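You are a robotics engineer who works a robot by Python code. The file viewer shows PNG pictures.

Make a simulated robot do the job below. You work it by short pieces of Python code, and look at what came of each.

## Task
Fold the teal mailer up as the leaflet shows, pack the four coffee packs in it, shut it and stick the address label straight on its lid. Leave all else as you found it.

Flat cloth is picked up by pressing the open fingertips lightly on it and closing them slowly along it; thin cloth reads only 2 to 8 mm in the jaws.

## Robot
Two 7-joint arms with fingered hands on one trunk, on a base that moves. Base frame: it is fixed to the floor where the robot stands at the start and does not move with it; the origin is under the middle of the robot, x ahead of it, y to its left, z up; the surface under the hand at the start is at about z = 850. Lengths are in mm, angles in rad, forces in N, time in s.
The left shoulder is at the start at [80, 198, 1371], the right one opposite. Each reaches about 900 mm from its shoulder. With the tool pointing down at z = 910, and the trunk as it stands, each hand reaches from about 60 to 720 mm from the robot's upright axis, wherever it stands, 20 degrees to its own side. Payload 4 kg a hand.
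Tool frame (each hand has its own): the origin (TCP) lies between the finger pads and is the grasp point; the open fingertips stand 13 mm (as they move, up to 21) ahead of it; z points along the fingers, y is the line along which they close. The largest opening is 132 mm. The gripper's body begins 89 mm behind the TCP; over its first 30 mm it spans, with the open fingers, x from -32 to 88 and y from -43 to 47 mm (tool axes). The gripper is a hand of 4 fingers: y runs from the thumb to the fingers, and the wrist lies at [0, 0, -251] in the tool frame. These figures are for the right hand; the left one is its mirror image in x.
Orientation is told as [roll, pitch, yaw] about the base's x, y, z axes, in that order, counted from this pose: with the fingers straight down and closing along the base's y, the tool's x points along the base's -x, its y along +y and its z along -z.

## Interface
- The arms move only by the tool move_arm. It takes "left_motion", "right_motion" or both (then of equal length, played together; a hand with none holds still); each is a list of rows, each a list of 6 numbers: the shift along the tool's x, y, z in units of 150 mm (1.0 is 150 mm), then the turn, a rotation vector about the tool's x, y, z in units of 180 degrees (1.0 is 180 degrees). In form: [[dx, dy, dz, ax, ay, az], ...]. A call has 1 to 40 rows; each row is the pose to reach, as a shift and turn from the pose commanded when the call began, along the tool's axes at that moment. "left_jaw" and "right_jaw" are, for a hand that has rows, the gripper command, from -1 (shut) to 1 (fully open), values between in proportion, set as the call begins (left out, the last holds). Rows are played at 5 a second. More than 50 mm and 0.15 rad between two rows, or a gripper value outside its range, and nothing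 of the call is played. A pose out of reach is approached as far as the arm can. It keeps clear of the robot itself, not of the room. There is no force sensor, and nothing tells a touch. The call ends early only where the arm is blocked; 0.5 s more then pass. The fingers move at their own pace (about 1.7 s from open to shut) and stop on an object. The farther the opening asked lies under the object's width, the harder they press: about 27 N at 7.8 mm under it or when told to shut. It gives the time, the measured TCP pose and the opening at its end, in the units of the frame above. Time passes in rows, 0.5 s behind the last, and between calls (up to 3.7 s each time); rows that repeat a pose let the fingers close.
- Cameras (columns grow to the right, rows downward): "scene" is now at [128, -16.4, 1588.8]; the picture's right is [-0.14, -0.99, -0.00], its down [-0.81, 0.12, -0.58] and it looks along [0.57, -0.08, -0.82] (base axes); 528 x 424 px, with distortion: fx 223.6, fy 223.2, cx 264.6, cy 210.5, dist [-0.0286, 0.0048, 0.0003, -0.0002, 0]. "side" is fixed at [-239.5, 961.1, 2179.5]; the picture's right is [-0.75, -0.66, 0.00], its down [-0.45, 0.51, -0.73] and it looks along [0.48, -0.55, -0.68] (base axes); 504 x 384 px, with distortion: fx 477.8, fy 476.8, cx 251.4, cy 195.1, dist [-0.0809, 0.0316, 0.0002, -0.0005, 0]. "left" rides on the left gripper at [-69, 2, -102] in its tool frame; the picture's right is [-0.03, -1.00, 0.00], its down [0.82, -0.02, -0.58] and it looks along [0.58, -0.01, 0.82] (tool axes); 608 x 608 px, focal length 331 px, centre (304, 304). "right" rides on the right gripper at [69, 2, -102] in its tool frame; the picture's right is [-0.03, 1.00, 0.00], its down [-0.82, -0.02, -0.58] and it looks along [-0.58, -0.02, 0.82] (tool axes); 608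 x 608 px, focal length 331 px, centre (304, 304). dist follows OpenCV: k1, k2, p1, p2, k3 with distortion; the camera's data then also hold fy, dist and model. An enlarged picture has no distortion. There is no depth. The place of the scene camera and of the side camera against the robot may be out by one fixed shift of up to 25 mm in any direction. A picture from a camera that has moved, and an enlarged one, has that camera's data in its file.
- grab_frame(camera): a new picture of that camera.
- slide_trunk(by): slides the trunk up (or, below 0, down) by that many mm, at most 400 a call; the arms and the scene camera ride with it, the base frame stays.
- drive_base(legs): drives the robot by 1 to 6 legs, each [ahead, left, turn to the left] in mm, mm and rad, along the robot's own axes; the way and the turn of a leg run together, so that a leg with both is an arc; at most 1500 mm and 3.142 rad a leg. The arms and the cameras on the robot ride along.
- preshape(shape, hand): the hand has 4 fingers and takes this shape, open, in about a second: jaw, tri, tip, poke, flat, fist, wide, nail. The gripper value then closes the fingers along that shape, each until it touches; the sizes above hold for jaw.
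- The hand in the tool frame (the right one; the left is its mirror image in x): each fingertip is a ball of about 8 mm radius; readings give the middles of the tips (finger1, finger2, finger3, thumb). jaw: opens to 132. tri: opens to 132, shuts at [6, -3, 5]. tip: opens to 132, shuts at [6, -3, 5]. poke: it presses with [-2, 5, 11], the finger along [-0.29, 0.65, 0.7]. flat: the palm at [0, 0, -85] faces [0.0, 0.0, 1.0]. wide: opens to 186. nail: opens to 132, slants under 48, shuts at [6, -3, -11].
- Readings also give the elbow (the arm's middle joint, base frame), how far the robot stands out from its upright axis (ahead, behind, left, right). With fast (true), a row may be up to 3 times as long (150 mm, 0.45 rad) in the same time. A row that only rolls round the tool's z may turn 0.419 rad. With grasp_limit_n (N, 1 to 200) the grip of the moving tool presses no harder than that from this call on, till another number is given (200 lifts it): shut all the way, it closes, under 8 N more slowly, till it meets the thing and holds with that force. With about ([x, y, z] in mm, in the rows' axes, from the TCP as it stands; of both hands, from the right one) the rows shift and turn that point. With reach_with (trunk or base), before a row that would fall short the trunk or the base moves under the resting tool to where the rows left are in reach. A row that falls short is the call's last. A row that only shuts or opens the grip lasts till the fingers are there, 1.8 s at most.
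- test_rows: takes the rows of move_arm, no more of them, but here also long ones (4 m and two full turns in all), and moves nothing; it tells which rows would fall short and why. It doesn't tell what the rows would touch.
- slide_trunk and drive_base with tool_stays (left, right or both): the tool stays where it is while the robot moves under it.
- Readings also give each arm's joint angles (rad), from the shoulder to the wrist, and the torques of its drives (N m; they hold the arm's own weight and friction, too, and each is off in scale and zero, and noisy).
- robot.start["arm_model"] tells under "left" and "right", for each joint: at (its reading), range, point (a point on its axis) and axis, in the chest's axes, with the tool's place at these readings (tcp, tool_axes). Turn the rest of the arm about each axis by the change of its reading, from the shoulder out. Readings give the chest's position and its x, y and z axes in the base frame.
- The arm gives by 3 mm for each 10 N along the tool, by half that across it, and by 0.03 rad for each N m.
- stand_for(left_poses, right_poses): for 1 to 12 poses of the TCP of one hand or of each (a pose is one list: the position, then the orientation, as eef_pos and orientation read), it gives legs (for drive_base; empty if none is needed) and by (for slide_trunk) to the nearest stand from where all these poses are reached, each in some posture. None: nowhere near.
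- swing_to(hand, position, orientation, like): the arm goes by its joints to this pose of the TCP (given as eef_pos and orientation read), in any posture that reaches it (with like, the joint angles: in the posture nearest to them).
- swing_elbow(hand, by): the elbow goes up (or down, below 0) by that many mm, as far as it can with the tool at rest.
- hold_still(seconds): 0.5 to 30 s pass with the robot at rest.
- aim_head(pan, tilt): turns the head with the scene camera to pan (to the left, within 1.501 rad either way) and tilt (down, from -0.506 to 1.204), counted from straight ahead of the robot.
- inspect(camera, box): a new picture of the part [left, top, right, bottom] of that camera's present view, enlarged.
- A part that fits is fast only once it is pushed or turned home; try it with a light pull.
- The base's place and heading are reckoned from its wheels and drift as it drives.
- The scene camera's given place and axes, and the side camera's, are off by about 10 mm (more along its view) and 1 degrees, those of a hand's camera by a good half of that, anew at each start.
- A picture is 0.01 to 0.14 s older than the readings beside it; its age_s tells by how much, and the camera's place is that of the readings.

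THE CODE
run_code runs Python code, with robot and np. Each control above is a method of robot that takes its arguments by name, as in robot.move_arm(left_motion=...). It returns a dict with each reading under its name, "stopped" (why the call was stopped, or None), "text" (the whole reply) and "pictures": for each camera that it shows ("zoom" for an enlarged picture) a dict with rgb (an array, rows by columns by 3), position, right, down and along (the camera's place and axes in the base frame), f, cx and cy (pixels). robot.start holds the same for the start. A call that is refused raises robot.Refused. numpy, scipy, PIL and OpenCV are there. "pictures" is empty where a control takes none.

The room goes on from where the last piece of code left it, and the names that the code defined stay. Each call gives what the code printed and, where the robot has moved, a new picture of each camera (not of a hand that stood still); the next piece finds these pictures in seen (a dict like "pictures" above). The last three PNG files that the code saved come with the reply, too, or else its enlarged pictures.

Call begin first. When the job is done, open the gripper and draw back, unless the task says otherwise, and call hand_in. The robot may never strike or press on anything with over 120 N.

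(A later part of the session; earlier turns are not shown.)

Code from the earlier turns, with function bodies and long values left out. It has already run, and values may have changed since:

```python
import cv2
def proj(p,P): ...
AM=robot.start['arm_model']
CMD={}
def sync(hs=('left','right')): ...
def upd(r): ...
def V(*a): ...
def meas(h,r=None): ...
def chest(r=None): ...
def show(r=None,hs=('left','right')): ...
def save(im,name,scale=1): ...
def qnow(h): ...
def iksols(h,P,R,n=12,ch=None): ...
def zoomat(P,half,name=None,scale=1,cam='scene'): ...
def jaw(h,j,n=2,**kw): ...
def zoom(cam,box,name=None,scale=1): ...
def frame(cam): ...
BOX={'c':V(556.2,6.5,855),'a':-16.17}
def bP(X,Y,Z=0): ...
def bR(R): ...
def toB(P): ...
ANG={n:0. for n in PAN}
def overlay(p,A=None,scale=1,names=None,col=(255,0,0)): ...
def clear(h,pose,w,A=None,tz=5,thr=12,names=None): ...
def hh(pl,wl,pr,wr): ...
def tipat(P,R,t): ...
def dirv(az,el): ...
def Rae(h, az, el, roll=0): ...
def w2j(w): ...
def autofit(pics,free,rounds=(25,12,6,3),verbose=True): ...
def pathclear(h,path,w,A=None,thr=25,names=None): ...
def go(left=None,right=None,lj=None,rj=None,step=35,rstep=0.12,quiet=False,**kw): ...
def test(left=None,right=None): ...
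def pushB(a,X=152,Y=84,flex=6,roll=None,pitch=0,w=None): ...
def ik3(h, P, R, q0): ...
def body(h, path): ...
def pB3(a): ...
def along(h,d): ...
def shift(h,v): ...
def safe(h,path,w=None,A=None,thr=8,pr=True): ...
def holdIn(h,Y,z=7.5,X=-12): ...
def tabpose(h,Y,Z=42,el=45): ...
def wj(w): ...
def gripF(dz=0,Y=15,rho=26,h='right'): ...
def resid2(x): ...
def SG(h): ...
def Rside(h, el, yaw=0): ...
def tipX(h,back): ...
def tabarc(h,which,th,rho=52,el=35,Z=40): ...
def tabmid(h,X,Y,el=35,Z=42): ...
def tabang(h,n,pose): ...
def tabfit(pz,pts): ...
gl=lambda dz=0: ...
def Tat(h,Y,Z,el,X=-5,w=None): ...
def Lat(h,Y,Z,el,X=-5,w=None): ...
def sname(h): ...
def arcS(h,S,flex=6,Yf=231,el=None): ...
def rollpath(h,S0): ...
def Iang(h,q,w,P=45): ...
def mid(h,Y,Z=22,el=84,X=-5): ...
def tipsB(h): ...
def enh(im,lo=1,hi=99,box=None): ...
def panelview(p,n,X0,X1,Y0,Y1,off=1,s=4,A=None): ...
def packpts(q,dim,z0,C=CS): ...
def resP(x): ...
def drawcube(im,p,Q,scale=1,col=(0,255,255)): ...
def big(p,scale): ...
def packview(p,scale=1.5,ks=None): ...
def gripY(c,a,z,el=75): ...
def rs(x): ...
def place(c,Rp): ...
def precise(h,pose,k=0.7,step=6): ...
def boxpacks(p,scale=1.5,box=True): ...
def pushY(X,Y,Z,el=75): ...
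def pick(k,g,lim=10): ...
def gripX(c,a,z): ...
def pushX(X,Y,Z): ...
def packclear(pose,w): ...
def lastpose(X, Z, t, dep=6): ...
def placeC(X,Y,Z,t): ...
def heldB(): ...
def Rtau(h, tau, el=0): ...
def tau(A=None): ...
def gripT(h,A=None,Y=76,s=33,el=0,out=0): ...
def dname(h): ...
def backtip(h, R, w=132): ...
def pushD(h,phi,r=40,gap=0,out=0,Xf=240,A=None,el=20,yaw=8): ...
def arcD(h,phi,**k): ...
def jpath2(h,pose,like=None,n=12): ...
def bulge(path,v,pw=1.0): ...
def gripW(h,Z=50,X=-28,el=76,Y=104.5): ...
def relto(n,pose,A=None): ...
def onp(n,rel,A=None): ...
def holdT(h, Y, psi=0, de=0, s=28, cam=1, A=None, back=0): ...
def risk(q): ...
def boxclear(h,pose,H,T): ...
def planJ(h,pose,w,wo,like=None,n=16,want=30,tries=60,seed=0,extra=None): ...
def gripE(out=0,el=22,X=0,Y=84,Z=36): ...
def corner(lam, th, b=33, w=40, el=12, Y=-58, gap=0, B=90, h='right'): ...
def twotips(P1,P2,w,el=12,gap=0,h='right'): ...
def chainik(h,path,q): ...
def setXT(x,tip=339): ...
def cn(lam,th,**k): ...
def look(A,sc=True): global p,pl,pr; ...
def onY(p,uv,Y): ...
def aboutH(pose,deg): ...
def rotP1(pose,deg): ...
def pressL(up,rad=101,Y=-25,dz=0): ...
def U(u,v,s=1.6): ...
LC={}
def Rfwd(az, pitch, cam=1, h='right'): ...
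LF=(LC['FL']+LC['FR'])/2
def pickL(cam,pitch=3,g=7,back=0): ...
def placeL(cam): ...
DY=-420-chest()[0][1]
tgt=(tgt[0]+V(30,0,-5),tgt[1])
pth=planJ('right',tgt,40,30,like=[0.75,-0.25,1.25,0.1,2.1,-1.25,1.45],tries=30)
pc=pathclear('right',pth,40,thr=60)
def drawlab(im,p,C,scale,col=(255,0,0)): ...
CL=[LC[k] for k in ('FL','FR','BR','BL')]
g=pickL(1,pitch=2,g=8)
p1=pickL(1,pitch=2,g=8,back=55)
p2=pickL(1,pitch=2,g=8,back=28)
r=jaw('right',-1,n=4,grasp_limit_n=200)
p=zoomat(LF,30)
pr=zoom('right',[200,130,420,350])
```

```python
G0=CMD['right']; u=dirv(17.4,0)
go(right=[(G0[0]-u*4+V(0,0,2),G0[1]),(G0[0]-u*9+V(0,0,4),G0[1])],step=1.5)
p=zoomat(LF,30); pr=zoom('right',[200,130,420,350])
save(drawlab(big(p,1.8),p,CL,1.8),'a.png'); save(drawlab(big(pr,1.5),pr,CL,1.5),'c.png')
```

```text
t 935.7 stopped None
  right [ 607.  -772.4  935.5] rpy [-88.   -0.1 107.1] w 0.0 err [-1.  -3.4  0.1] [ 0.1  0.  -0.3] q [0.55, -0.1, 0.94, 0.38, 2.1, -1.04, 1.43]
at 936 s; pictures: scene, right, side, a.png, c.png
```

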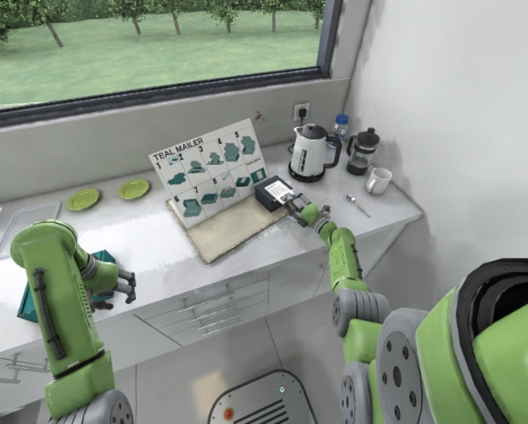

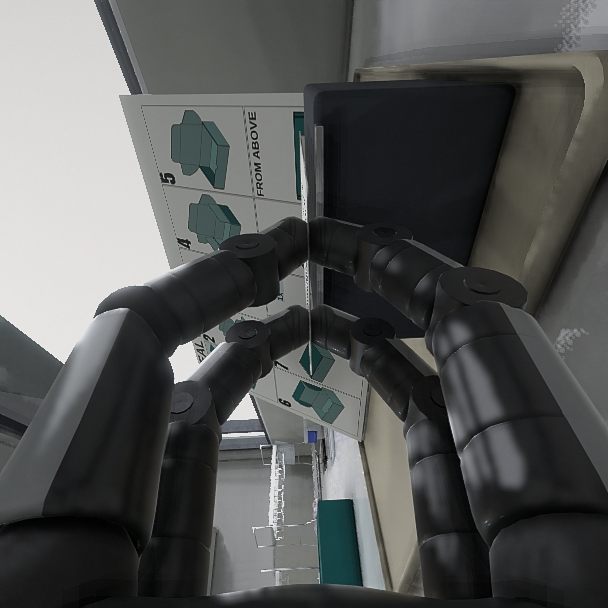

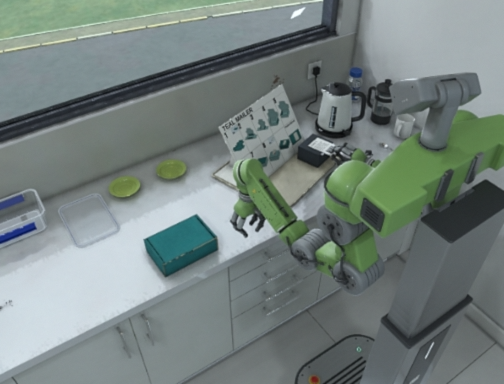

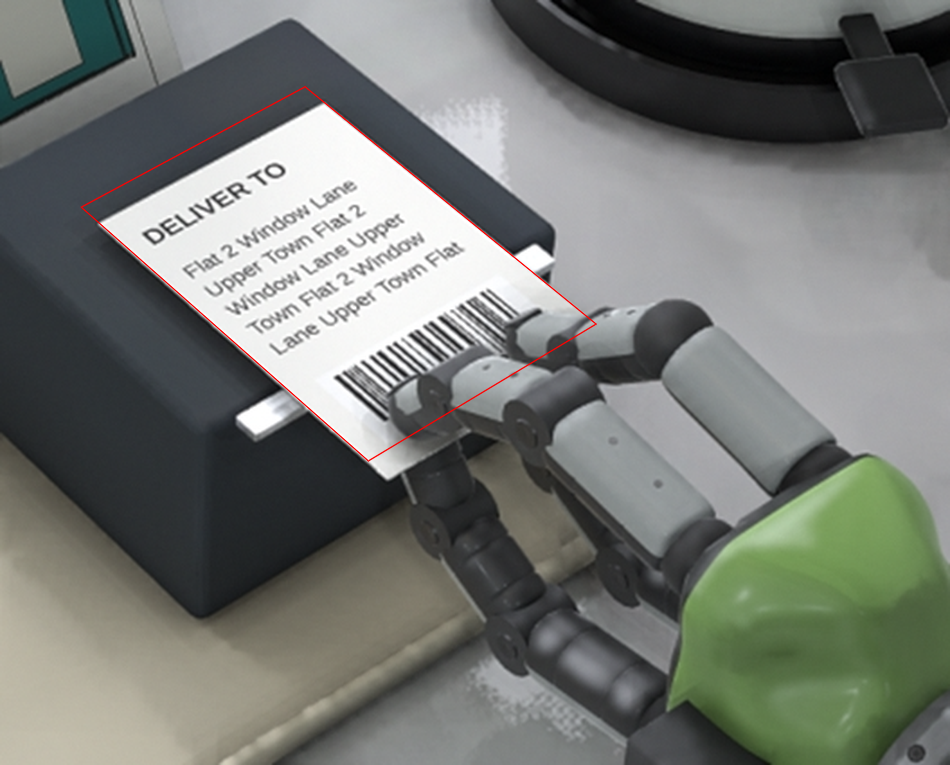

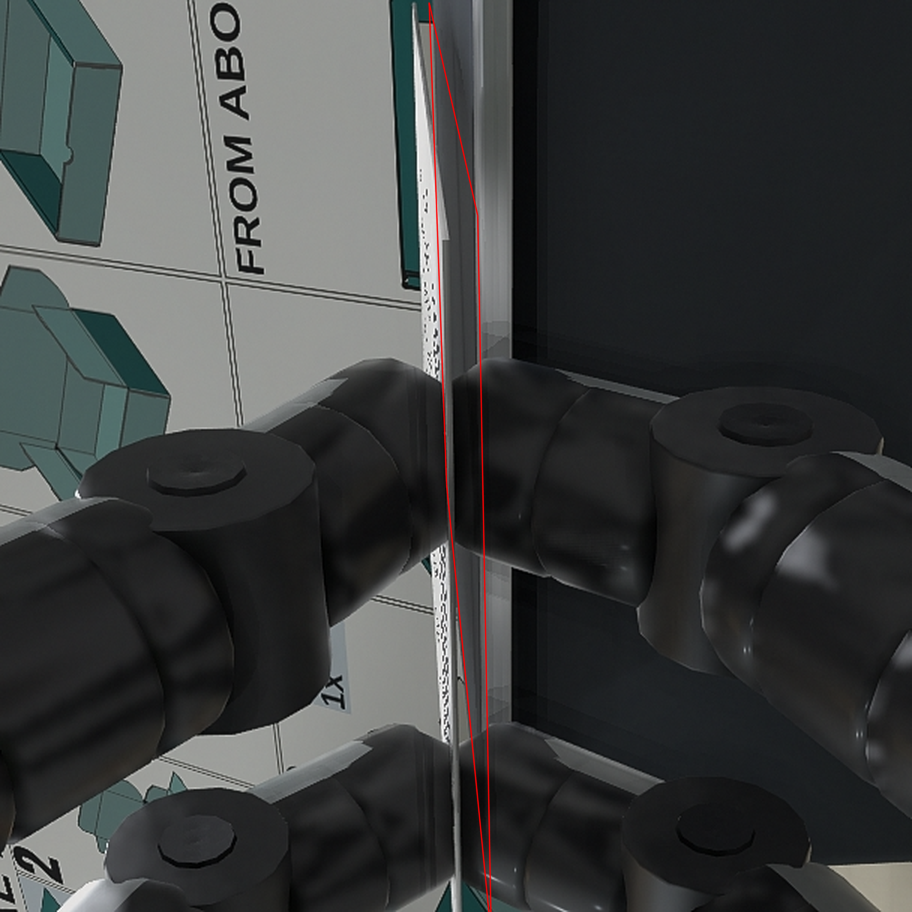

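```python
Pm,Rm=meas('right')
pth=[(G0[0]-u*18+V(0,0,20),G0[1]),(G0[0]-u*40+V(0,0,65),G0[1])]
safe('right',pth); go(right=pth,step=8)
p=zoomat(LF+V(0,0,40),40); save(p['rgb'],'a.png',1.6)
r=upd(robot.drive_base(legs=[[-25,0,0],[0,415,0]])); sync(); show(r); print(chest()[0])
upd(robot.aim_head(pan=0,tilt=1.0))
p=frame('scene'); save(overlay(p,scale=2,names=['base','lid','F']),'b.png')
```

```text
right body (-0.21, [0.61, -0.31, 1.07, 0.69, 1.91, -1.08, 1.74]) clear 
t 938.0 stopped None
  right [ 578.4 -779.8  994.9] rpy [-88.   -0.1 107.1] w 0.0 err [ 0.  -1.4 -1.5] [ 0.1  0.  -0.3] q [0.61, -0.34, 1.24, 0.47, 1.98, -1.08, 1.63]
t 941.3 stopped None
  left [378.2 236.1 985.8] rpy [ -0.2   0.  179.9] w 28.5 err [0. 0. 0.] [0. 0. 0.] q [0.13, -0.41, 1.42, 1.06, 1.31, -2.87, -0.39]
  right [ 558.9 -354.7  994.9] rpy [-87.9  -0.2 107.4] w 0.0 err [0. 0. 0.] [0. 0. 0.] q [0.61, -0.34, 1.24, 0.47, 1.98, -1.08, 1.63]
[ -78.9   -8.8 1338.1]
at 943 s; pictures: scene, right, left, side, a.png, b.png
```

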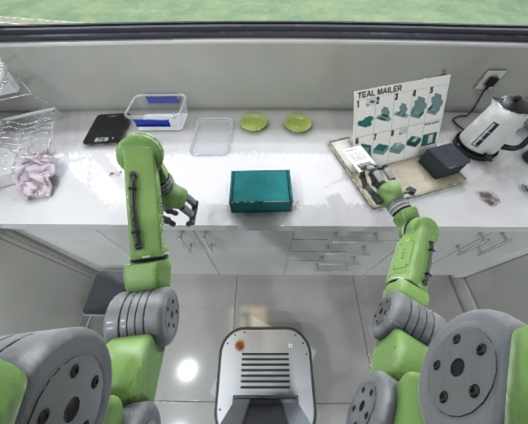

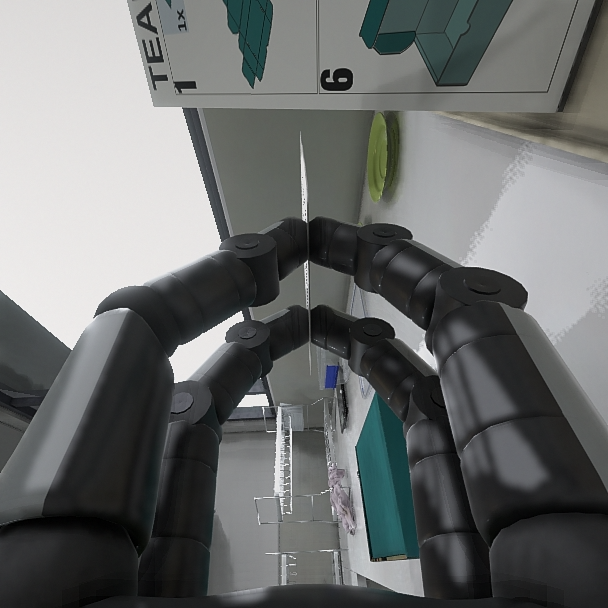

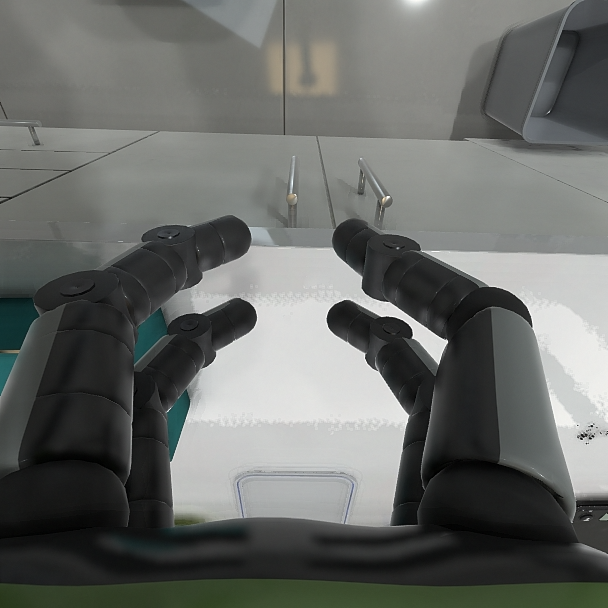

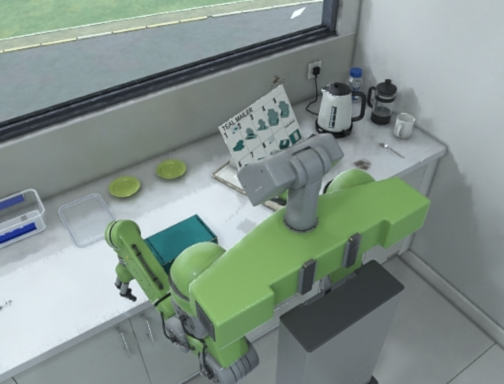

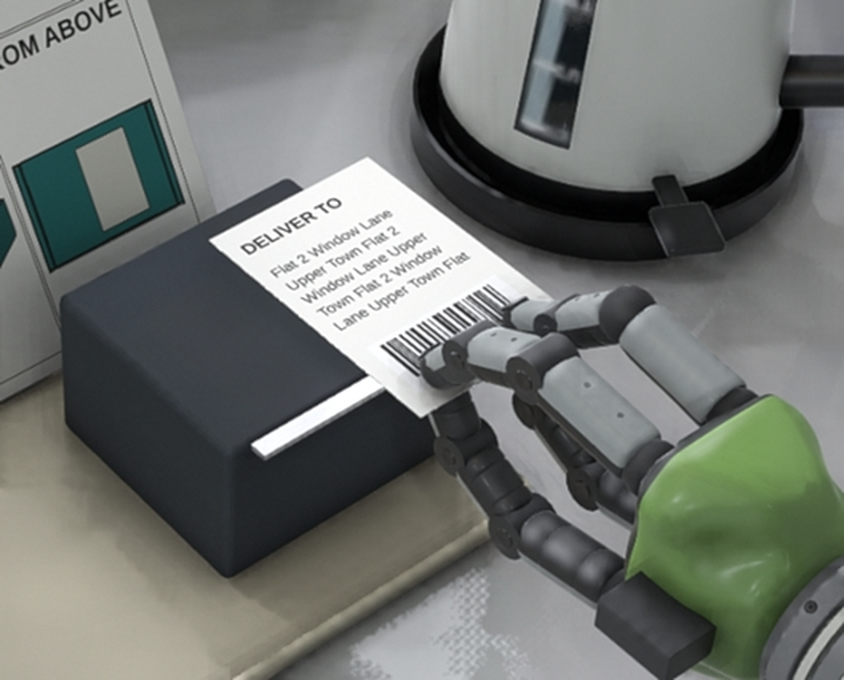

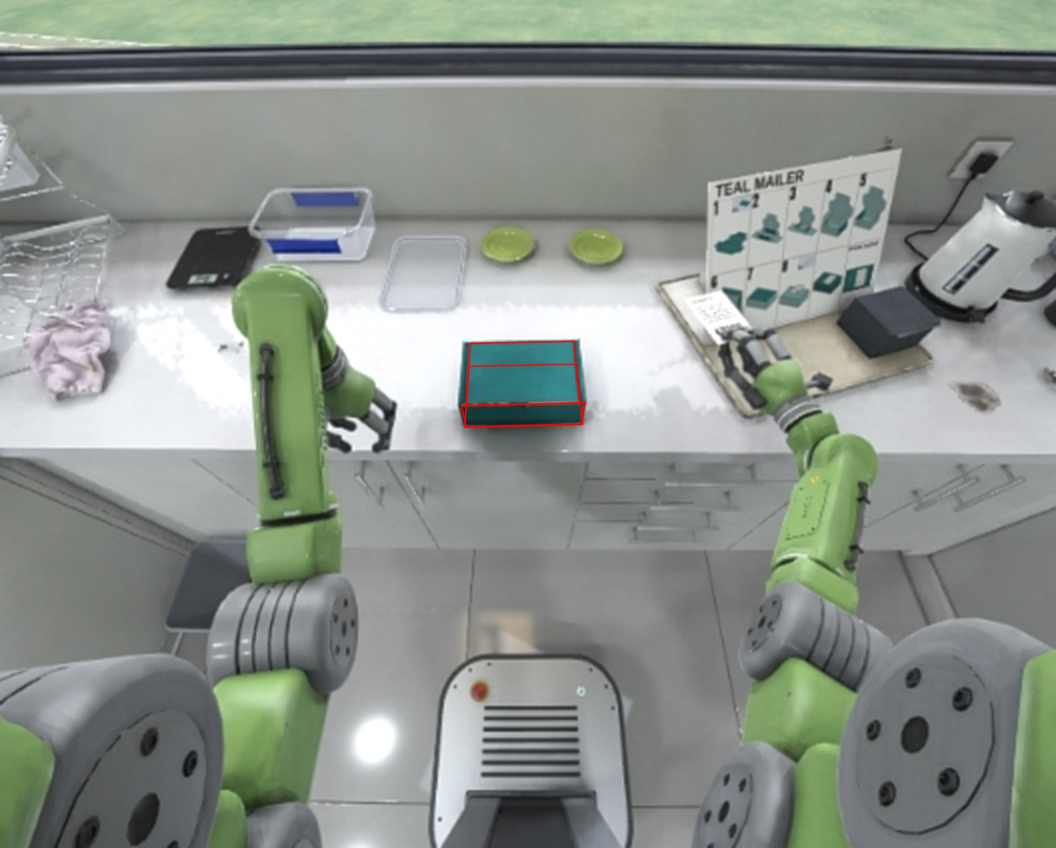

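```python
p=zoomat(bP(0,0,50),45); pl=frame('left')
autofit([p,pl],['x','y','a'],rounds=(8,5,3))
# label corners in the tool frame (first guess, from the pick)
LT=(np.array(CL)-V(618.4,-767,929.9))@(Rfwd(17.1,1.9,1)); print(np.round(LT,1))
def labW(pose): return pose[0]+LT@pose[1].T
pre=tipat(bP(-50,-20,175),Rfwd(BOX['a'],14,1),(0,0,5))
print(iksols('right',*pre,n=8))
pth=jpath2('right',pre,like=[-0.55,-0.45,0.9,1.3,2.05,0.75,0.75],n=24)
for q in pth[::2]: print(np.round(q[0]),np.round(labW(q)[2:].mean(0)),np.round(q[1][:,2],2))
print(test(right=pth),body('right',pth))
```

```text
{'x': 550.8, 'y': 7.8, 'a': 1.1} n 198 med 0.51
[[-38.    0.2  -5.7]
 [ 37.4  -0.2  -5.2]
 [ 37.   -3.8 108.3]
 [-38.6  -3.3 108.1]]
[[-0.63, -0.88, 1.62, 0.82, 1.77, 0.75, 1.06], [-0.63, -0.01, -0.07, 2.07, -0.51, -1.04, -2.12]]
[ 570. -342. 1001.] [ 674. -311. 1003.] [ 1.   0.3 -0. ]
[ 589. -315. 1014.] [ 694. -288. 1018.] [1.  0.2 0. ]
[ 603. -286. 1026.] [ 709. -263. 1032.] [1.  0.2 0. ]
[ 612. -257. 1036.] [ 718. -238. 1044.] [1.  0.2 0. ]
[ 616. -227. 1044.] [ 722. -211. 1053.] [1.  0.1 0.1]
[ 614. -196. 1050.] [ 722. -185. 1059.] [1.  0.1 0.1]
[ 608. -166. 1054.] [ 716. -158. 1061.] [1.  0.1 0. ]
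[ 598. -136. 1055.] [ 706. -131. 1060.] [1. 0. 0.]
[ 583. -107. 1054.] [ 691. -104. 1055.] [ 1.  0. -0.]
[ 563.  -79. 1050.] [ 672.  -77. 1045.] [ 1.   0.  -0.1]
[ 540.  -52. 1044.] [ 647.  -50. 1032.] [ 1.   0.  -0.1]
[ 512.  -26. 1035.] [ 618.  -24. 1016.] [ 1.   0.  -0.2]
True (-0.12, [0.1, -0.46, 1.22, 0.75, 2.12, -0.28, 1.11])
at 943 s; pictures: scene, side, 1246_zoom.png
```

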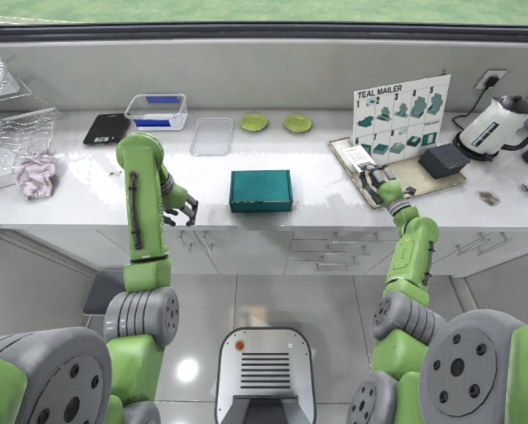

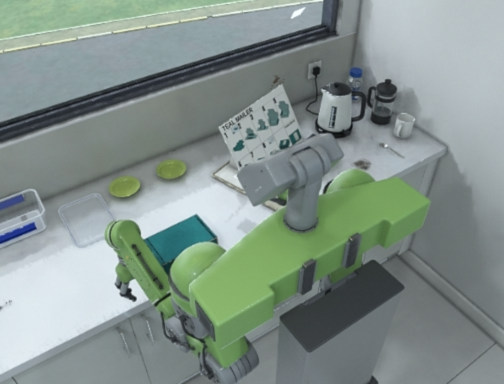

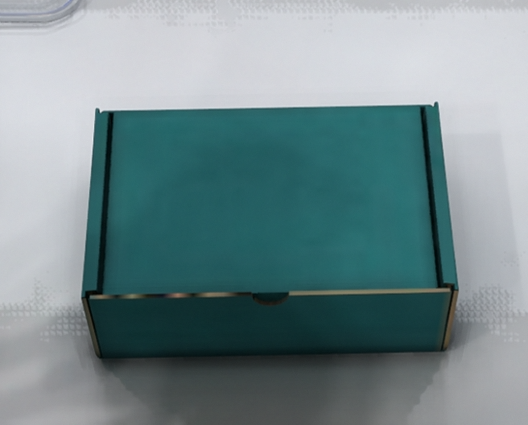

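```python
import inspect as _i
print(BOX,ANG,LT)
show()
```

```text
{'c': array([550.8,   7.8, 853.5]), 'a': np.float64(1.06240227572016), 'tx': 0, 'ty': 0, 'tilt': array([[1., 0., 0.],
       [0., 1., 0.],
       [0., 0., 1.]])} {'base': 0.0, 'F': 90.5, 'B': 91, 'lid': 90.3, 'T': 89, 'FL': 90, 'BL': 90, 'DL': 87, 'SL': 90, 'PL': 90, 'IL': 90, 'FR': 90, 'BR': 90, 'DR': 87, 'SR': 90, 'PR': 90, 'IR': 90} [[-38.    0.2  -5.7]
 [ 37.4  -0.2  -5.2]
 [ 37.   -3.8 108.3]
 [-38.6  -3.3 108.1]]
t 942.5 stopped None
  left [377.8 237.6 985.2] rpy [ -0.1   0.  179.9] w 28.5 err [-0.4  1.5 -0.6] [-0.1  0.  -0. ] q [0.13, -0.41, 1.42, 1.06, 1.31, -2.87, -0.39]
  right [ 558.4 -352.6  995.3] rpy [-87.9  -0.1 107.4] w 0.0 err [-0.4  2.1  0.4] [-0.1 -0.  -0. ] q [0.61, -0.34, 1.24, 0.47, 1.98, -1.08, 1.63]
at 943 s; pictures: none, as the robot has not moved
```

```python
ps=frame('scene'); save(ps['rgb'],'s.png',2)
pr_=frame('right'); save(pr_['rgb'],'r.png',1)
pd=frame('side'); save(pd['rgb'],'d.png',2)
print(pre, len(pth))
```

```text
(array([ 496.3,  -13.2, 1029.7]), array([[ 0. , -0.2,  1. ],
       [-1. , -0. ,  0. ],
       [ 0. , -1. , -0.2]])) 24
at 943 s; pictures: s.png, r.png, d.png
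```

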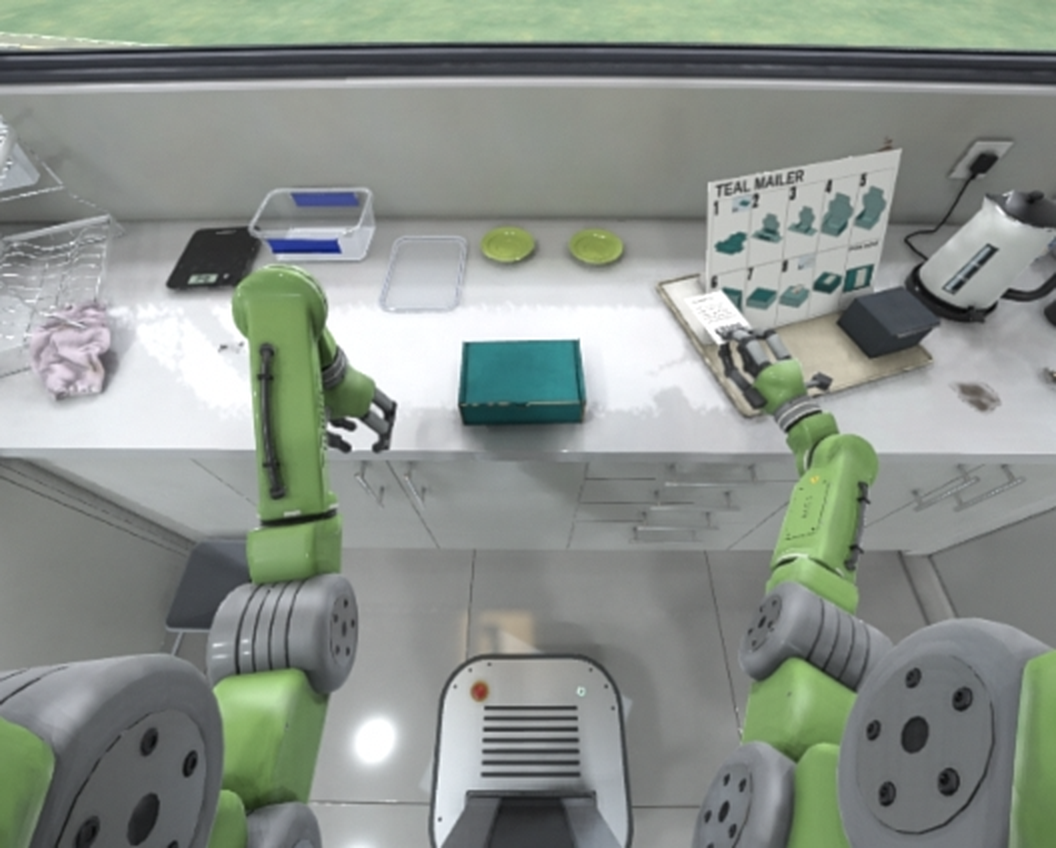

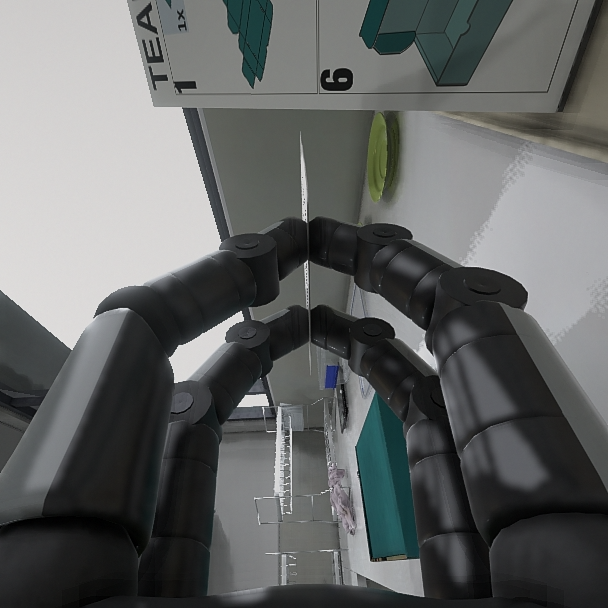

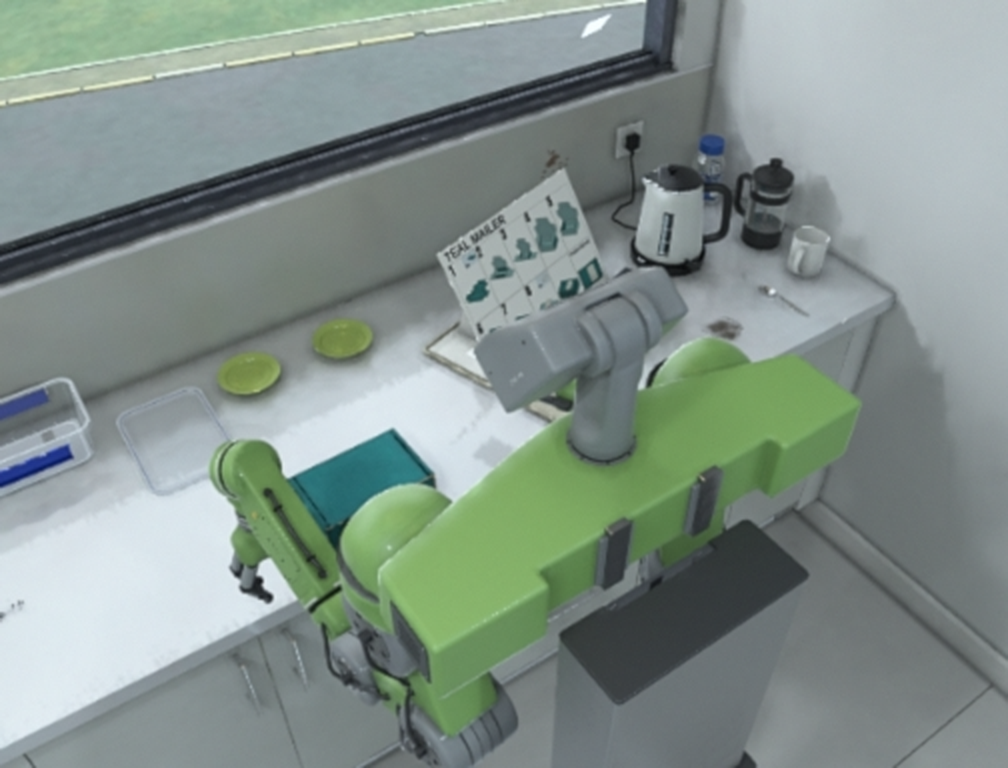

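```python
z=zoom('scene',[395,105,455,155],'z.png',2)
for P,R in pth[::3]+[pth[-1]]:
    print(np.round(P),np.round(labW((P,R))[2:]).tolist())
print(test(right=pth),body('right',pth))
```

```text
[ 570. -342. 1001.] [[685.0, -347.0, 1004.0], [663.0, -275.0, 1002.0]]
[ 597. -301. 1020.] [[710.0, -313.0, 1027.0], [694.0, -239.0, 1024.0]]
[ 612. -257. 1036.] [[724.0, -275.0, 1046.0], [712.0, -201.0, 1042.0]]
[ 616. -211. 1047.] [[727.0, -236.0, 1059.0], [718.0, -161.0, 1054.0]]
[ 608. -166. 1054.] [[719.0, -195.0, 1063.0], [714.0, -120.0, 1059.0]]
[ 591. -122. 1055.] [[700.0, -155.0, 1059.0], [698.0, -80.0, 1056.0]]
[ 563.  -79. 1050.] [[672.0, -115.0, 1046.0], [671.0, -39.0, 1045.0]]
[ 526.  -39. 1039.] [[634.0, -75.0, 1025.0], [633.0, 1.0, 1024.0]]
[ 496.  -13. 1030.] [[603.0, -48.0, 1007.0], [601.0, 27.0, 1007.0]]
True (-0.12, [0.1, -0.46, 1.22, 0.75, 2.12, -0.28, 1.11])
at 943 s; pictures: scene, side, z.png
```

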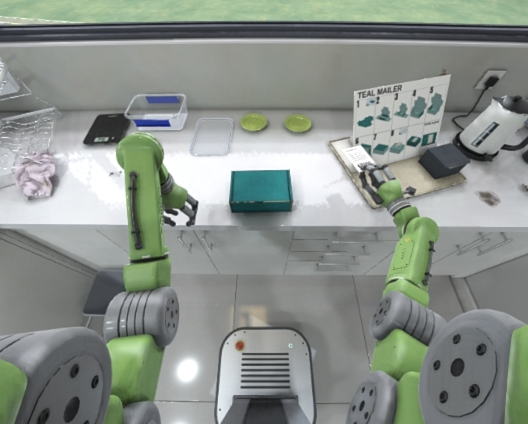

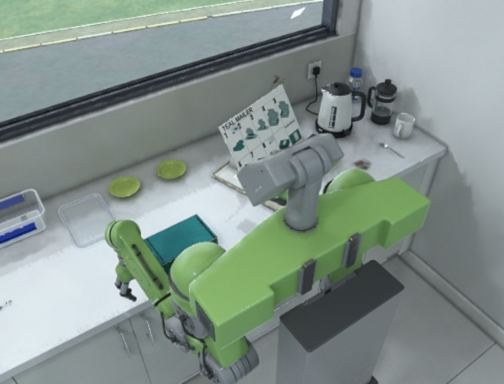

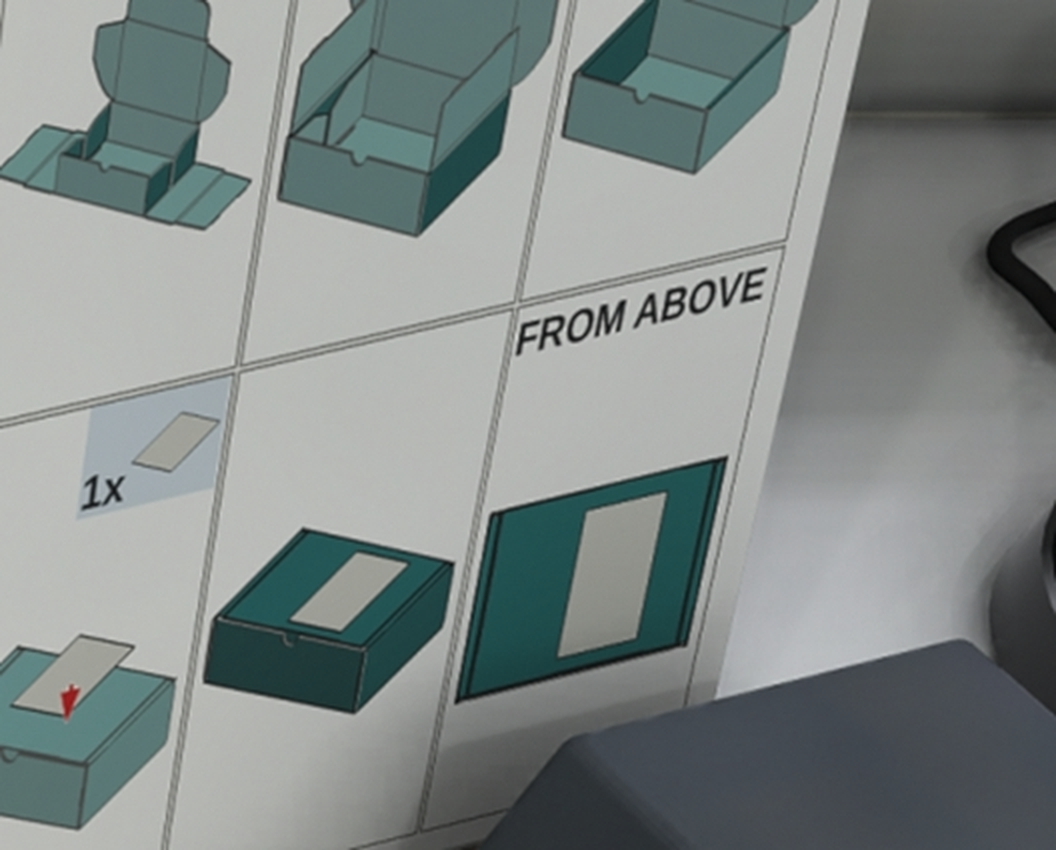

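```python
Hm=cv2.getPerspectiveTransform(np.float32([[456,702],[688,646],[728,457],[492,514]]),np.float32([[-72,108.5],[-72,-108.5],[72,-108.5],[72,108.5]]))
print(cv2.perspectiveTransform(np.float32([[[558,659],[637,638],[667,492],[587,511]]]),Hm).round(1))
go(right=pth[:8],step=20,rstep=0.08)
go(right=pth[8:16],step=20,rstep=0.08)
print(risk(qnow('right')))
```

```text
[[[-57.   16.7]
  [-55.4 -56.7]
  [ 56.  -56.5]
  [ 56.2  17.3]]]
t 944.5 stopped None
  right [ 613.7 -237.6 1041.1] rpy [-92.9   3.2  98.3] w 0.0 err [-0.7  4.1  1. ] [ 0.1 -0.1 -0.1] q [0.19, -0.45, 1.22, 0.72, 2.05, -0.42, 1.24]
t 946.7 stopped None
  right [ 588.2 -117.9 1054.4] rpy [-89.6   1.8  91.8] w 0.0 err [-2.6  3.8 -0.7] [-0. -0. -0.] q [-0.23, -0.48, 1.02, 1.13, 1.98, 0.25, 1.0]
-0.36
at 947 s; pictures: scene, right, side
```

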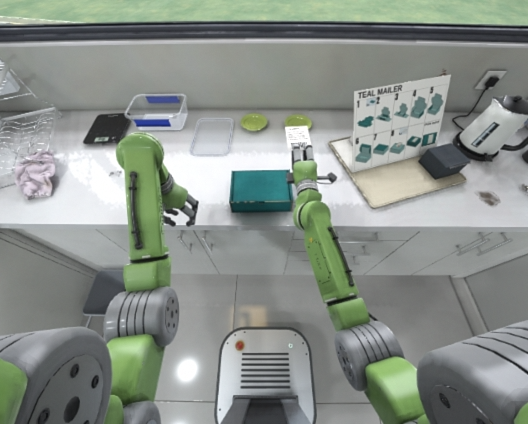

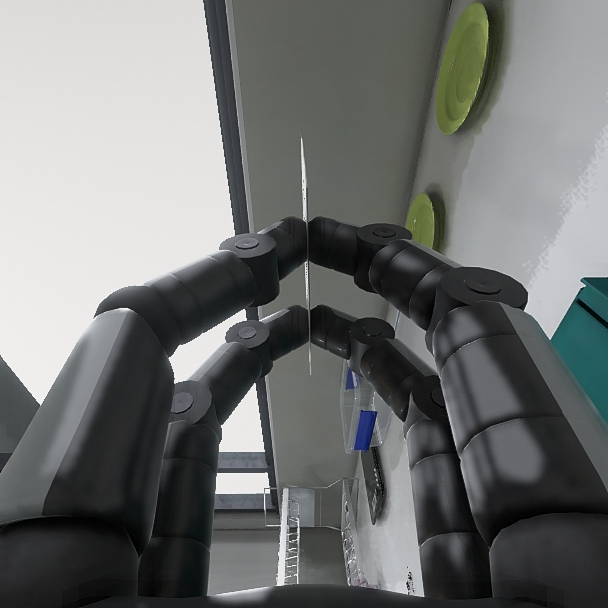

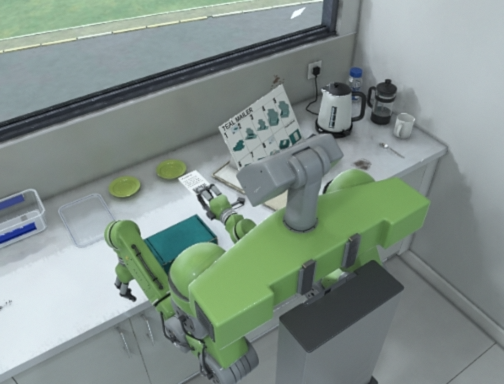

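```python
go(right=pth[16:],step=20,rstep=0.08)
print(risk(qnow('right')))
z=zoomat(bP(0,-20,110),44,'z.png',2)
im=big(z,2); drawlab(im,z,labW(meas('right')),2); save(im,'z.png')
```

```text
t 948.9 stopped None
  right [ 497.    -9.4 1029.2] rpy [-76.    0.3  90.9] w 0.0 err [ 0.6  3.8 -0.5] [-0.3  0.  -0.1] q [-0.65, -0.66, 1.17, 1.24, 1.92, 0.88, 0.78]
-0.34
at 949 s; pictures: scene, right, side, z.png
```

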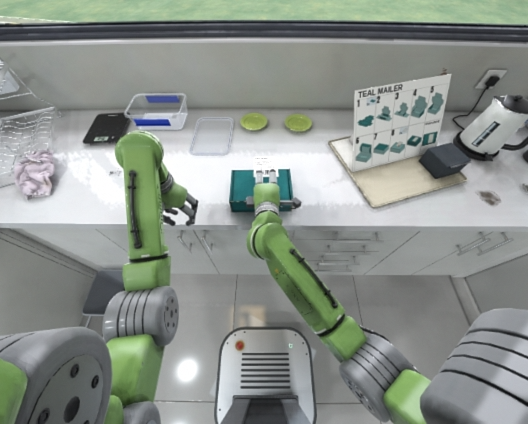

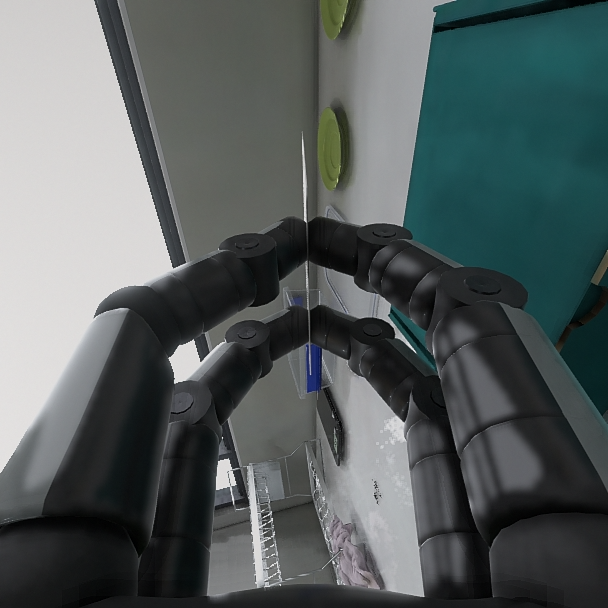

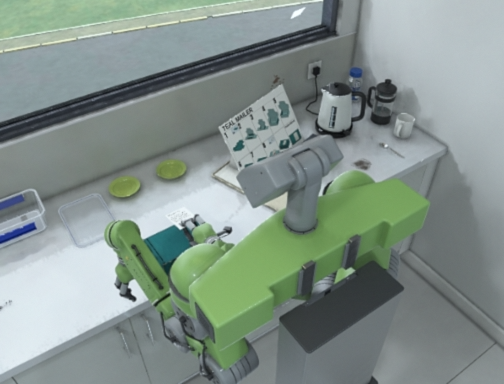

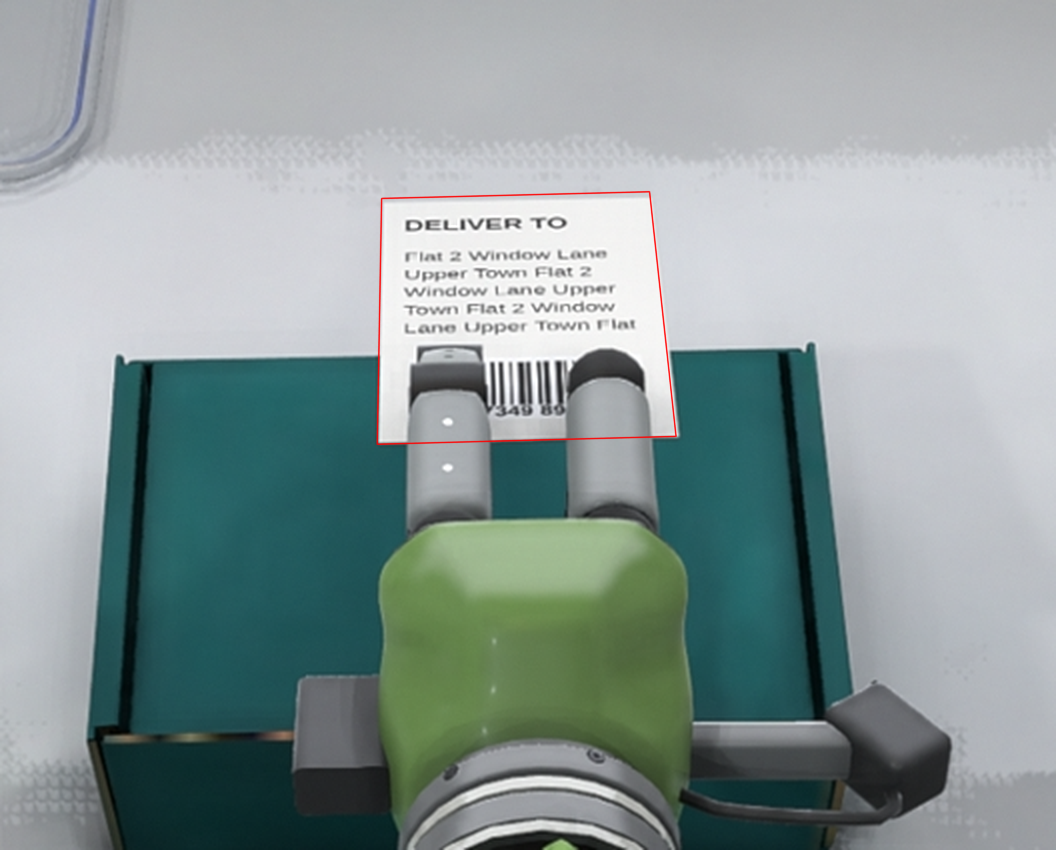

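```python
print(chest())
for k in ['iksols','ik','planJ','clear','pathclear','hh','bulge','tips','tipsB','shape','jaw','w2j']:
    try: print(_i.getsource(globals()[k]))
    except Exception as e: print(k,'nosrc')
```

```text
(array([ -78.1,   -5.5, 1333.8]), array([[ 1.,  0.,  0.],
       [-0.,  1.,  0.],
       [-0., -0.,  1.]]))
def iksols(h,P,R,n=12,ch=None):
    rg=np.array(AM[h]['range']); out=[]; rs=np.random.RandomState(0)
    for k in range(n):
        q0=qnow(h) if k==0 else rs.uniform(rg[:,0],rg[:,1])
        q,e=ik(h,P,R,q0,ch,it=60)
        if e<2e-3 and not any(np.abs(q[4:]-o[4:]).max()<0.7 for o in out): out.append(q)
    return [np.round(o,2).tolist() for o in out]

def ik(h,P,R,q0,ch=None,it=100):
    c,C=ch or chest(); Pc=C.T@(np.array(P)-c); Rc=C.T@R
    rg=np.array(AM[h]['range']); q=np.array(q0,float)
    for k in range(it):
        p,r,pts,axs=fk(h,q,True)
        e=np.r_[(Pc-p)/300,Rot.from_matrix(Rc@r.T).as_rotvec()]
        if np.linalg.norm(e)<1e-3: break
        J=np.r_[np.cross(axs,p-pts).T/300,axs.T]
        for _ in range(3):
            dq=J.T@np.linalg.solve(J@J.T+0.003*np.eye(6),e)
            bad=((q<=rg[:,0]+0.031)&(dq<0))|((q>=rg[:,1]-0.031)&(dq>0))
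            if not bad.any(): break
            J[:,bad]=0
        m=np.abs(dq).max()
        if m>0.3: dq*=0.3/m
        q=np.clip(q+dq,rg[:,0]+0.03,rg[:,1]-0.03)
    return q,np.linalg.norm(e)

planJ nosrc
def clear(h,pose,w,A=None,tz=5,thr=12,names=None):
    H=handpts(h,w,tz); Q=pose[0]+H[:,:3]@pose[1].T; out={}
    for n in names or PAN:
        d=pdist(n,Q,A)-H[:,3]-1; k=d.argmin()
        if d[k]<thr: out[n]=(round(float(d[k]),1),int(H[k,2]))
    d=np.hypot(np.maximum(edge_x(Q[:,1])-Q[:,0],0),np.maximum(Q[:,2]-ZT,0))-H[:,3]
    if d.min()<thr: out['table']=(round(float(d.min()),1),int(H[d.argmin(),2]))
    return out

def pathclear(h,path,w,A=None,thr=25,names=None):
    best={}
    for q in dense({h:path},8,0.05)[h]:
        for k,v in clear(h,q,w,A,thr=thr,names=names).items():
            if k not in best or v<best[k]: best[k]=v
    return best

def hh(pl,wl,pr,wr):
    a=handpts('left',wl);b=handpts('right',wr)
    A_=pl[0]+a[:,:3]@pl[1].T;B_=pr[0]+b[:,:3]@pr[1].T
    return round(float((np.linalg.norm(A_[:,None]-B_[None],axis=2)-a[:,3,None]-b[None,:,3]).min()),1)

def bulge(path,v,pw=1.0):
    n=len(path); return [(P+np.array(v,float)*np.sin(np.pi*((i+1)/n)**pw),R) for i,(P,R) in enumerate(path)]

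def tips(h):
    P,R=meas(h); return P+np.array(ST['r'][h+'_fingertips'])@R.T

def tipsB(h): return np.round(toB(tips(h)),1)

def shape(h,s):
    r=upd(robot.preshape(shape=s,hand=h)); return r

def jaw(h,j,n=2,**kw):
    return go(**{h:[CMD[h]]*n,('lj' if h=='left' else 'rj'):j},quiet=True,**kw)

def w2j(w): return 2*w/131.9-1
at 949 s; pictures: none, as the robot has not moved
```

```python
def rpose(pitch,farX=57,farZ=69.0,Y=-20,dyaw=0):
    R=Rfwd(BOX['a']+dyaw,pitch,1)
    far=LT[2:].mean(0)
    return tipat(bP(farX,Y,farZ),R,far)
for pit in (10,12,14,16,18,20):
    p=rpose(pit)
    print(pit,np.round(toB(p[0])),np.round(toB(labW(p))[:2,[0,2]]).tolist(),[clear('right',p,w,thr=30,names=['F','lid']) for w in (0,8)])
    Pb=p[0]+p[1]@V(0,0,-20); print('   back20',clear('right',(Pb,p[1]),8,thr=30,names=['F','lid']))
for az,el in ((0,90),(0,80),(0,70),(-20,70),(-45,60),(-90,60),(-90,45)):
  for roll in (0,90,-90,180):
    R=Rae('left',az+BOX['a'],el,roll); P=bP(52,-20,69+13)
    s=iksols('left',P,R,n=6)
    print(az,el,roll,'cam',np.round(R@V(-69,2,-102)),s,hh((P,R),0,rpose(16),8))
```

```text
10 [-50. -21.  84.] [[-56.0, 85.0], [-55.0, 85.0]] [{'F': (-8.7, -18), 'lid': (-9.8, -7)}, {'F': (-8.7, -13), 'lid': (-9.2, -1)}]
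   back20 {'F': (-5.3, 1), 'lid': (-2.5, -1)}
12 [-50. -21.  88.] [[-55.0, 89.0], [-55.0, 89.0]] [{'F': (-8.5, -18), 'lid': (-8.6, -12)}, {'F': (-9.1, -13), 'lid': (-9.5, -4)}]
   back20 {'F': (-3.0, -1), 'lid': (0.6, -1)}
14 [-49. -21.  92.] [[-54.0, 93.0], [-54.0, 93.0]] [{'F': (-7.7, -18), 'lid': (-4.3, -12)}, {'F': (-9.4, -13), 'lid': (-10.3, -13)}]
   back20 {'F': (0.5, -4), 'lid': (3.8, -4)}
16 [-48. -21.  95.] [[-54.0, 97.0], [-53.0, 97.0]] [{'F': (-3.9, -18), 'lid': (-0.4, -18)}, {'F': (-8.8, -13), 'lid': (-6.1, -13)}]
   back20 {'F': (3.7, -4), 'lid': (7.1, -7)}
18 [-47. -21.  99.] [[-52.0, 101.0], [-52.0, 101.0]] [{'F': (0.4, -18), 'lid': (3.8, -18)}, {'F': (-4.7, -13), 'lid': (-1.7, -13)}]
   back20 {'F': (6.7, -7), 'lid': (10.2, -7)}
20 [-46. -21. 103.] [[-51.0, 104.0], [-51.0, 105.0]] [{'F': (4.8, -18), 'lid': (8.1, -18)}, {'F': (-0.3, -13), 'lid': (2.7, -13)}]
   back20 {'F': (10.3, -7), 'lid': (13.9, -7)}
0 90 0 cam [-69.  -3. 102.] [] 40.9
0 90 90 cam [ -3.  69. 102.] [] 36.8
0 90 -90 cam [  3. -69. 102.] [] 36.8
0 90 180 cam [ 69.   3. 102.] [] 56.5
0 80 0 cam [-86.  -4.  88.] [[-0.35, 0.84, 0.22, 0.66, 0.55, -1.9, -0.59], [-0.35, 0.84, 0.21, 0.67, 2.47, 1.9, 1.33]] 19.4
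0 80 90 cam [-21.  69. 100.] [[-0.35, 0.95, -0.05, 0.87, 0.57, -1.96, -2.14], [-0.35, 0.84, 0.21, 0.67, 2.47, 1.9, -0.24]] 29.0
0 80 -90 cam [-14. -69. 101.] [[-0.35, 0.79, 0.48, 0.37, 0.49, -1.78, 0.92], [-0.35, 1.02, -0.2, 0.95, 2.43, 1.96, 2.86]] 29.0
0 80 180 cam [ 50.   3. 112.] [[-0.35, 0.79, 0.54, 0.27, 0.46, -1.73, 2.47]] 51.5
0 70 0 cam [-100.   -4.   72.] [[-0.38, 0.62, 0.31, 0.91, 0.44, -1.84, -0.61], [-0.38, 0.63, 0.28, 0.93, 2.42, 1.84, 1.37]] -0.6
0 70 90 cam [-38.  68.  95.] [[-0.38, 0.74, 0.03, 1.11, 0.47, -1.89, -2.16], [-0.38, 0.64, 0.24, 0.96, 2.42, 1.85, -0.2]] 22.5
0 70 -90 cam [-32. -70.  97.] [[-0.38, 0.52, 0.62, 0.61, 0.39, -1.72, 0.92], [-0.38, 0.82, -0.15, 1.21, 2.4, 1.9, 2.91]] 22.5
0 70 180 cam [ 30.   3. 119.] [[-0.38, 0.49, 0.84, 0.34, 0.34, -1.6, 2.46]] 35.3
-20 70 0 cam [-95.  30.  72.] [[-0.33, 0.62, 0.26, 0.99, 0.58, -1.84, -0.99], [-0.33, 0.57, 0.37, 0.9, 2.57, 1.81, 1.0]] 2.7
-20 70 90 cam [-12.  77.  95.] [[-0.33, 0.73, 0.01, 1.16, 0.6, -1.88, -2.54], [-0.33, 0.55, 0.42, 0.87, 2.58, 1.8, -0.56]] 22.9
-20 70 -90 cam [-54. -55.  97.] [[-0.33, 0.5, 0.6, 0.68, 0.53, -1.73, 0.53], [-0.33, 0.78, -0.1, 1.22, 2.54, 1.89, 2.53]] 22.9
-20 70 180 cam [ 29.  -8. 119.] [[-0.33, 0.45, 0.88, 0.34, 0.47, -1.58, 2.03]] 30.9
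-45 60 0 cam [-81.  75.  54.] [[-0.23, 0.53, 0.21, 1.15, 0.79, -1.73, -1.55]] 19.6
-45 60 90 cam [10. 86. 87.] [[-0.22, 0.3, 1.13, 0.16, 0.66, -1.35, 2.92]] 20.5
-45 60 -90 cam [-83. -16.  89.] [[-0.23, 0.39, 0.58, 0.85, 0.75, -1.64, -0.04]] 18.8
-45 60 180 cam [  8.  -5. 123.] [[-0.23, 0.29, 0.95, 0.45, 0.7, -1.47, 1.43]] 19.6
-90 60 0 cam [ -4. 111.  54.] [[-0.13, 1.01, -0.06, 0.66, 1.1, -1.86, -2.4]] 37.5
-90 60 90 cam [68. 54. 87.] [[-0.13, 0.93, 0.32, 0.24, 1.04, -1.71, 2.18]] 56.2
-90 60 -90 cam [-70.  48.  89.] [[-0.13, 0.94, 0.15, 0.47, 1.08, -1.81, -0.88]] 38.9
-90 60 180 cam [  2.  -9. 123.] [[-0.13, 0.93, 0.33, 0.22, 1.04, -1.7, 0.6]] 37.5
-90 45 0 cam [ -4. 121.  23.] [[-0.04, 1.02, -0.09, 0.55, 1.33, -1.76, -2.61], [-0.04, 1.0, 0.2, 0.14, -2.83, 1.63, -0.61]] 37.2
-90 45 90 cam [68. 75. 71.] [[-0.04, 0.99, 0.18, 0.21, 1.3, -1.66, 1.98], [-0.04, 1.01, 0.19, 0.13, -2.82, 1.63, -2.18]] 56.9
-90 45 -90 cam [-70.  69.  74.] [[-0.04, 0.97, 0.08, 0.39, 1.32, -1.73, -1.09]] 45.2
-90 45 180 cam [  2.  23. 121.] [[-0.04, 0.99, 0.18, 0.2, 1.3, -1.66, 0.4]] 37.2
at 949 s; pictures: none, as the robot has not moved
```

```python
p1=rpose(20.5,farZ=85)
safe('right',p1,0)
go(right=p1,step=15,rstep=0.05)
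RLp=Rae('left',BOX['a'],72,180)
hl=tipat(bP(75,-20,150),RLp,(18,0,5))
print(np.round(toB(hl[0]+np.array([[18,8,5],[-18,8,5]])@RLp.T)))
print(iksols('left',*hl,n=10), AM['left']['range'])
print(np.round(CMD['left'][1]@V(-69,2,-102)))
lp=jpath2('left',hl,like=[-0.38,0.49,0.84,0.34,0.34,-1.6,2.46],n=24)
for P,R in lp[::3]+[lp[-1]]: print(np.round(P),np.round(R[:,2],2),np.round(P+R@V(-69,2,-102)),hh((P,R),28,CMD['right'],0))
print(test(left=lp),body('left',lp),pathclear('left',lp,28,thr=60))
```

```text
right body (-0.35, [-0.61, -0.65, 1.16, 1.19, 1.99, 0.85, 0.76]) clear {}
t 950.3 stopped None
  right [505.5 -11.5 974. ] rpy [-69.6   0.3  91.4] w 0.0 err [-0.1  2.3  1. ] [-0.3 -0.1  0.3] q [-0.61, -0.6, 1.13, 1.14, 2.02, 0.85, 0.75]
[[ 75. -12. 150.]
 [109. -12. 161.]]
[[-0.35, 0.82, 0.63, 0.3, 0.43, -1.75, 2.48]] [[-1.8675, 1.8675], [-1.15192, 2.16421], [-0.45379, 1.65806], [0.03491, 2.56563], [-2.86234, 2.86234], [-2.86234, 2.86234], [-3.00197, 3.00197]]
[-69.  -2. 102.]
[389. 228. 982.] [ 0. -0. -1.] [ 321.  217. 1084.] 120.9
[424. 203. 971.] [ 0. -0. -1.] [ 366.  167. 1074.] 109.2
[460. 176. 965.] [ 0. -0. -1.] [ 421.  121. 1068.] 77.9
[497. 147. 963.] [ 0. -0. -1.] [ 481.   82. 1067.] 60.3
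[533. 116. 965.] [ 0.1 -0.  -1. ] [ 541.   52. 1070.] 63.3
[567.  84. 972.] [ 0.1 -0.  -1. ] [ 594.   30. 1080.] 26.6
[598.  50. 984.] [ 0.2 -0.  -1. ] [ 636.   14. 1095.] 28.9
[ 626.   14. 1000.] [ 0.3  0.  -1. ] [ 665.    1. 1116.] 68.2
[ 642.  -11. 1014.] [ 0.3  0.  -0.9] [ 676.   -8. 1132.] 99.0
True (-0.22, [0.09, -0.37, 1.42, 1.0, 1.25, -2.81, -0.27]) {'F': (29.2, 4), 'SL': (27.7, 4), 'PL': (27.7, 4), 'FL': (31.2, 4), 'IL': (28.0, 4), 'lid': (31.0, 4), 'DL': (31.0, 4), 'T': (35.5, 4), 'BL': (42.4, 4), 'B': (45.9, 4)}
at 950 s; pictures: scene, right, side
```

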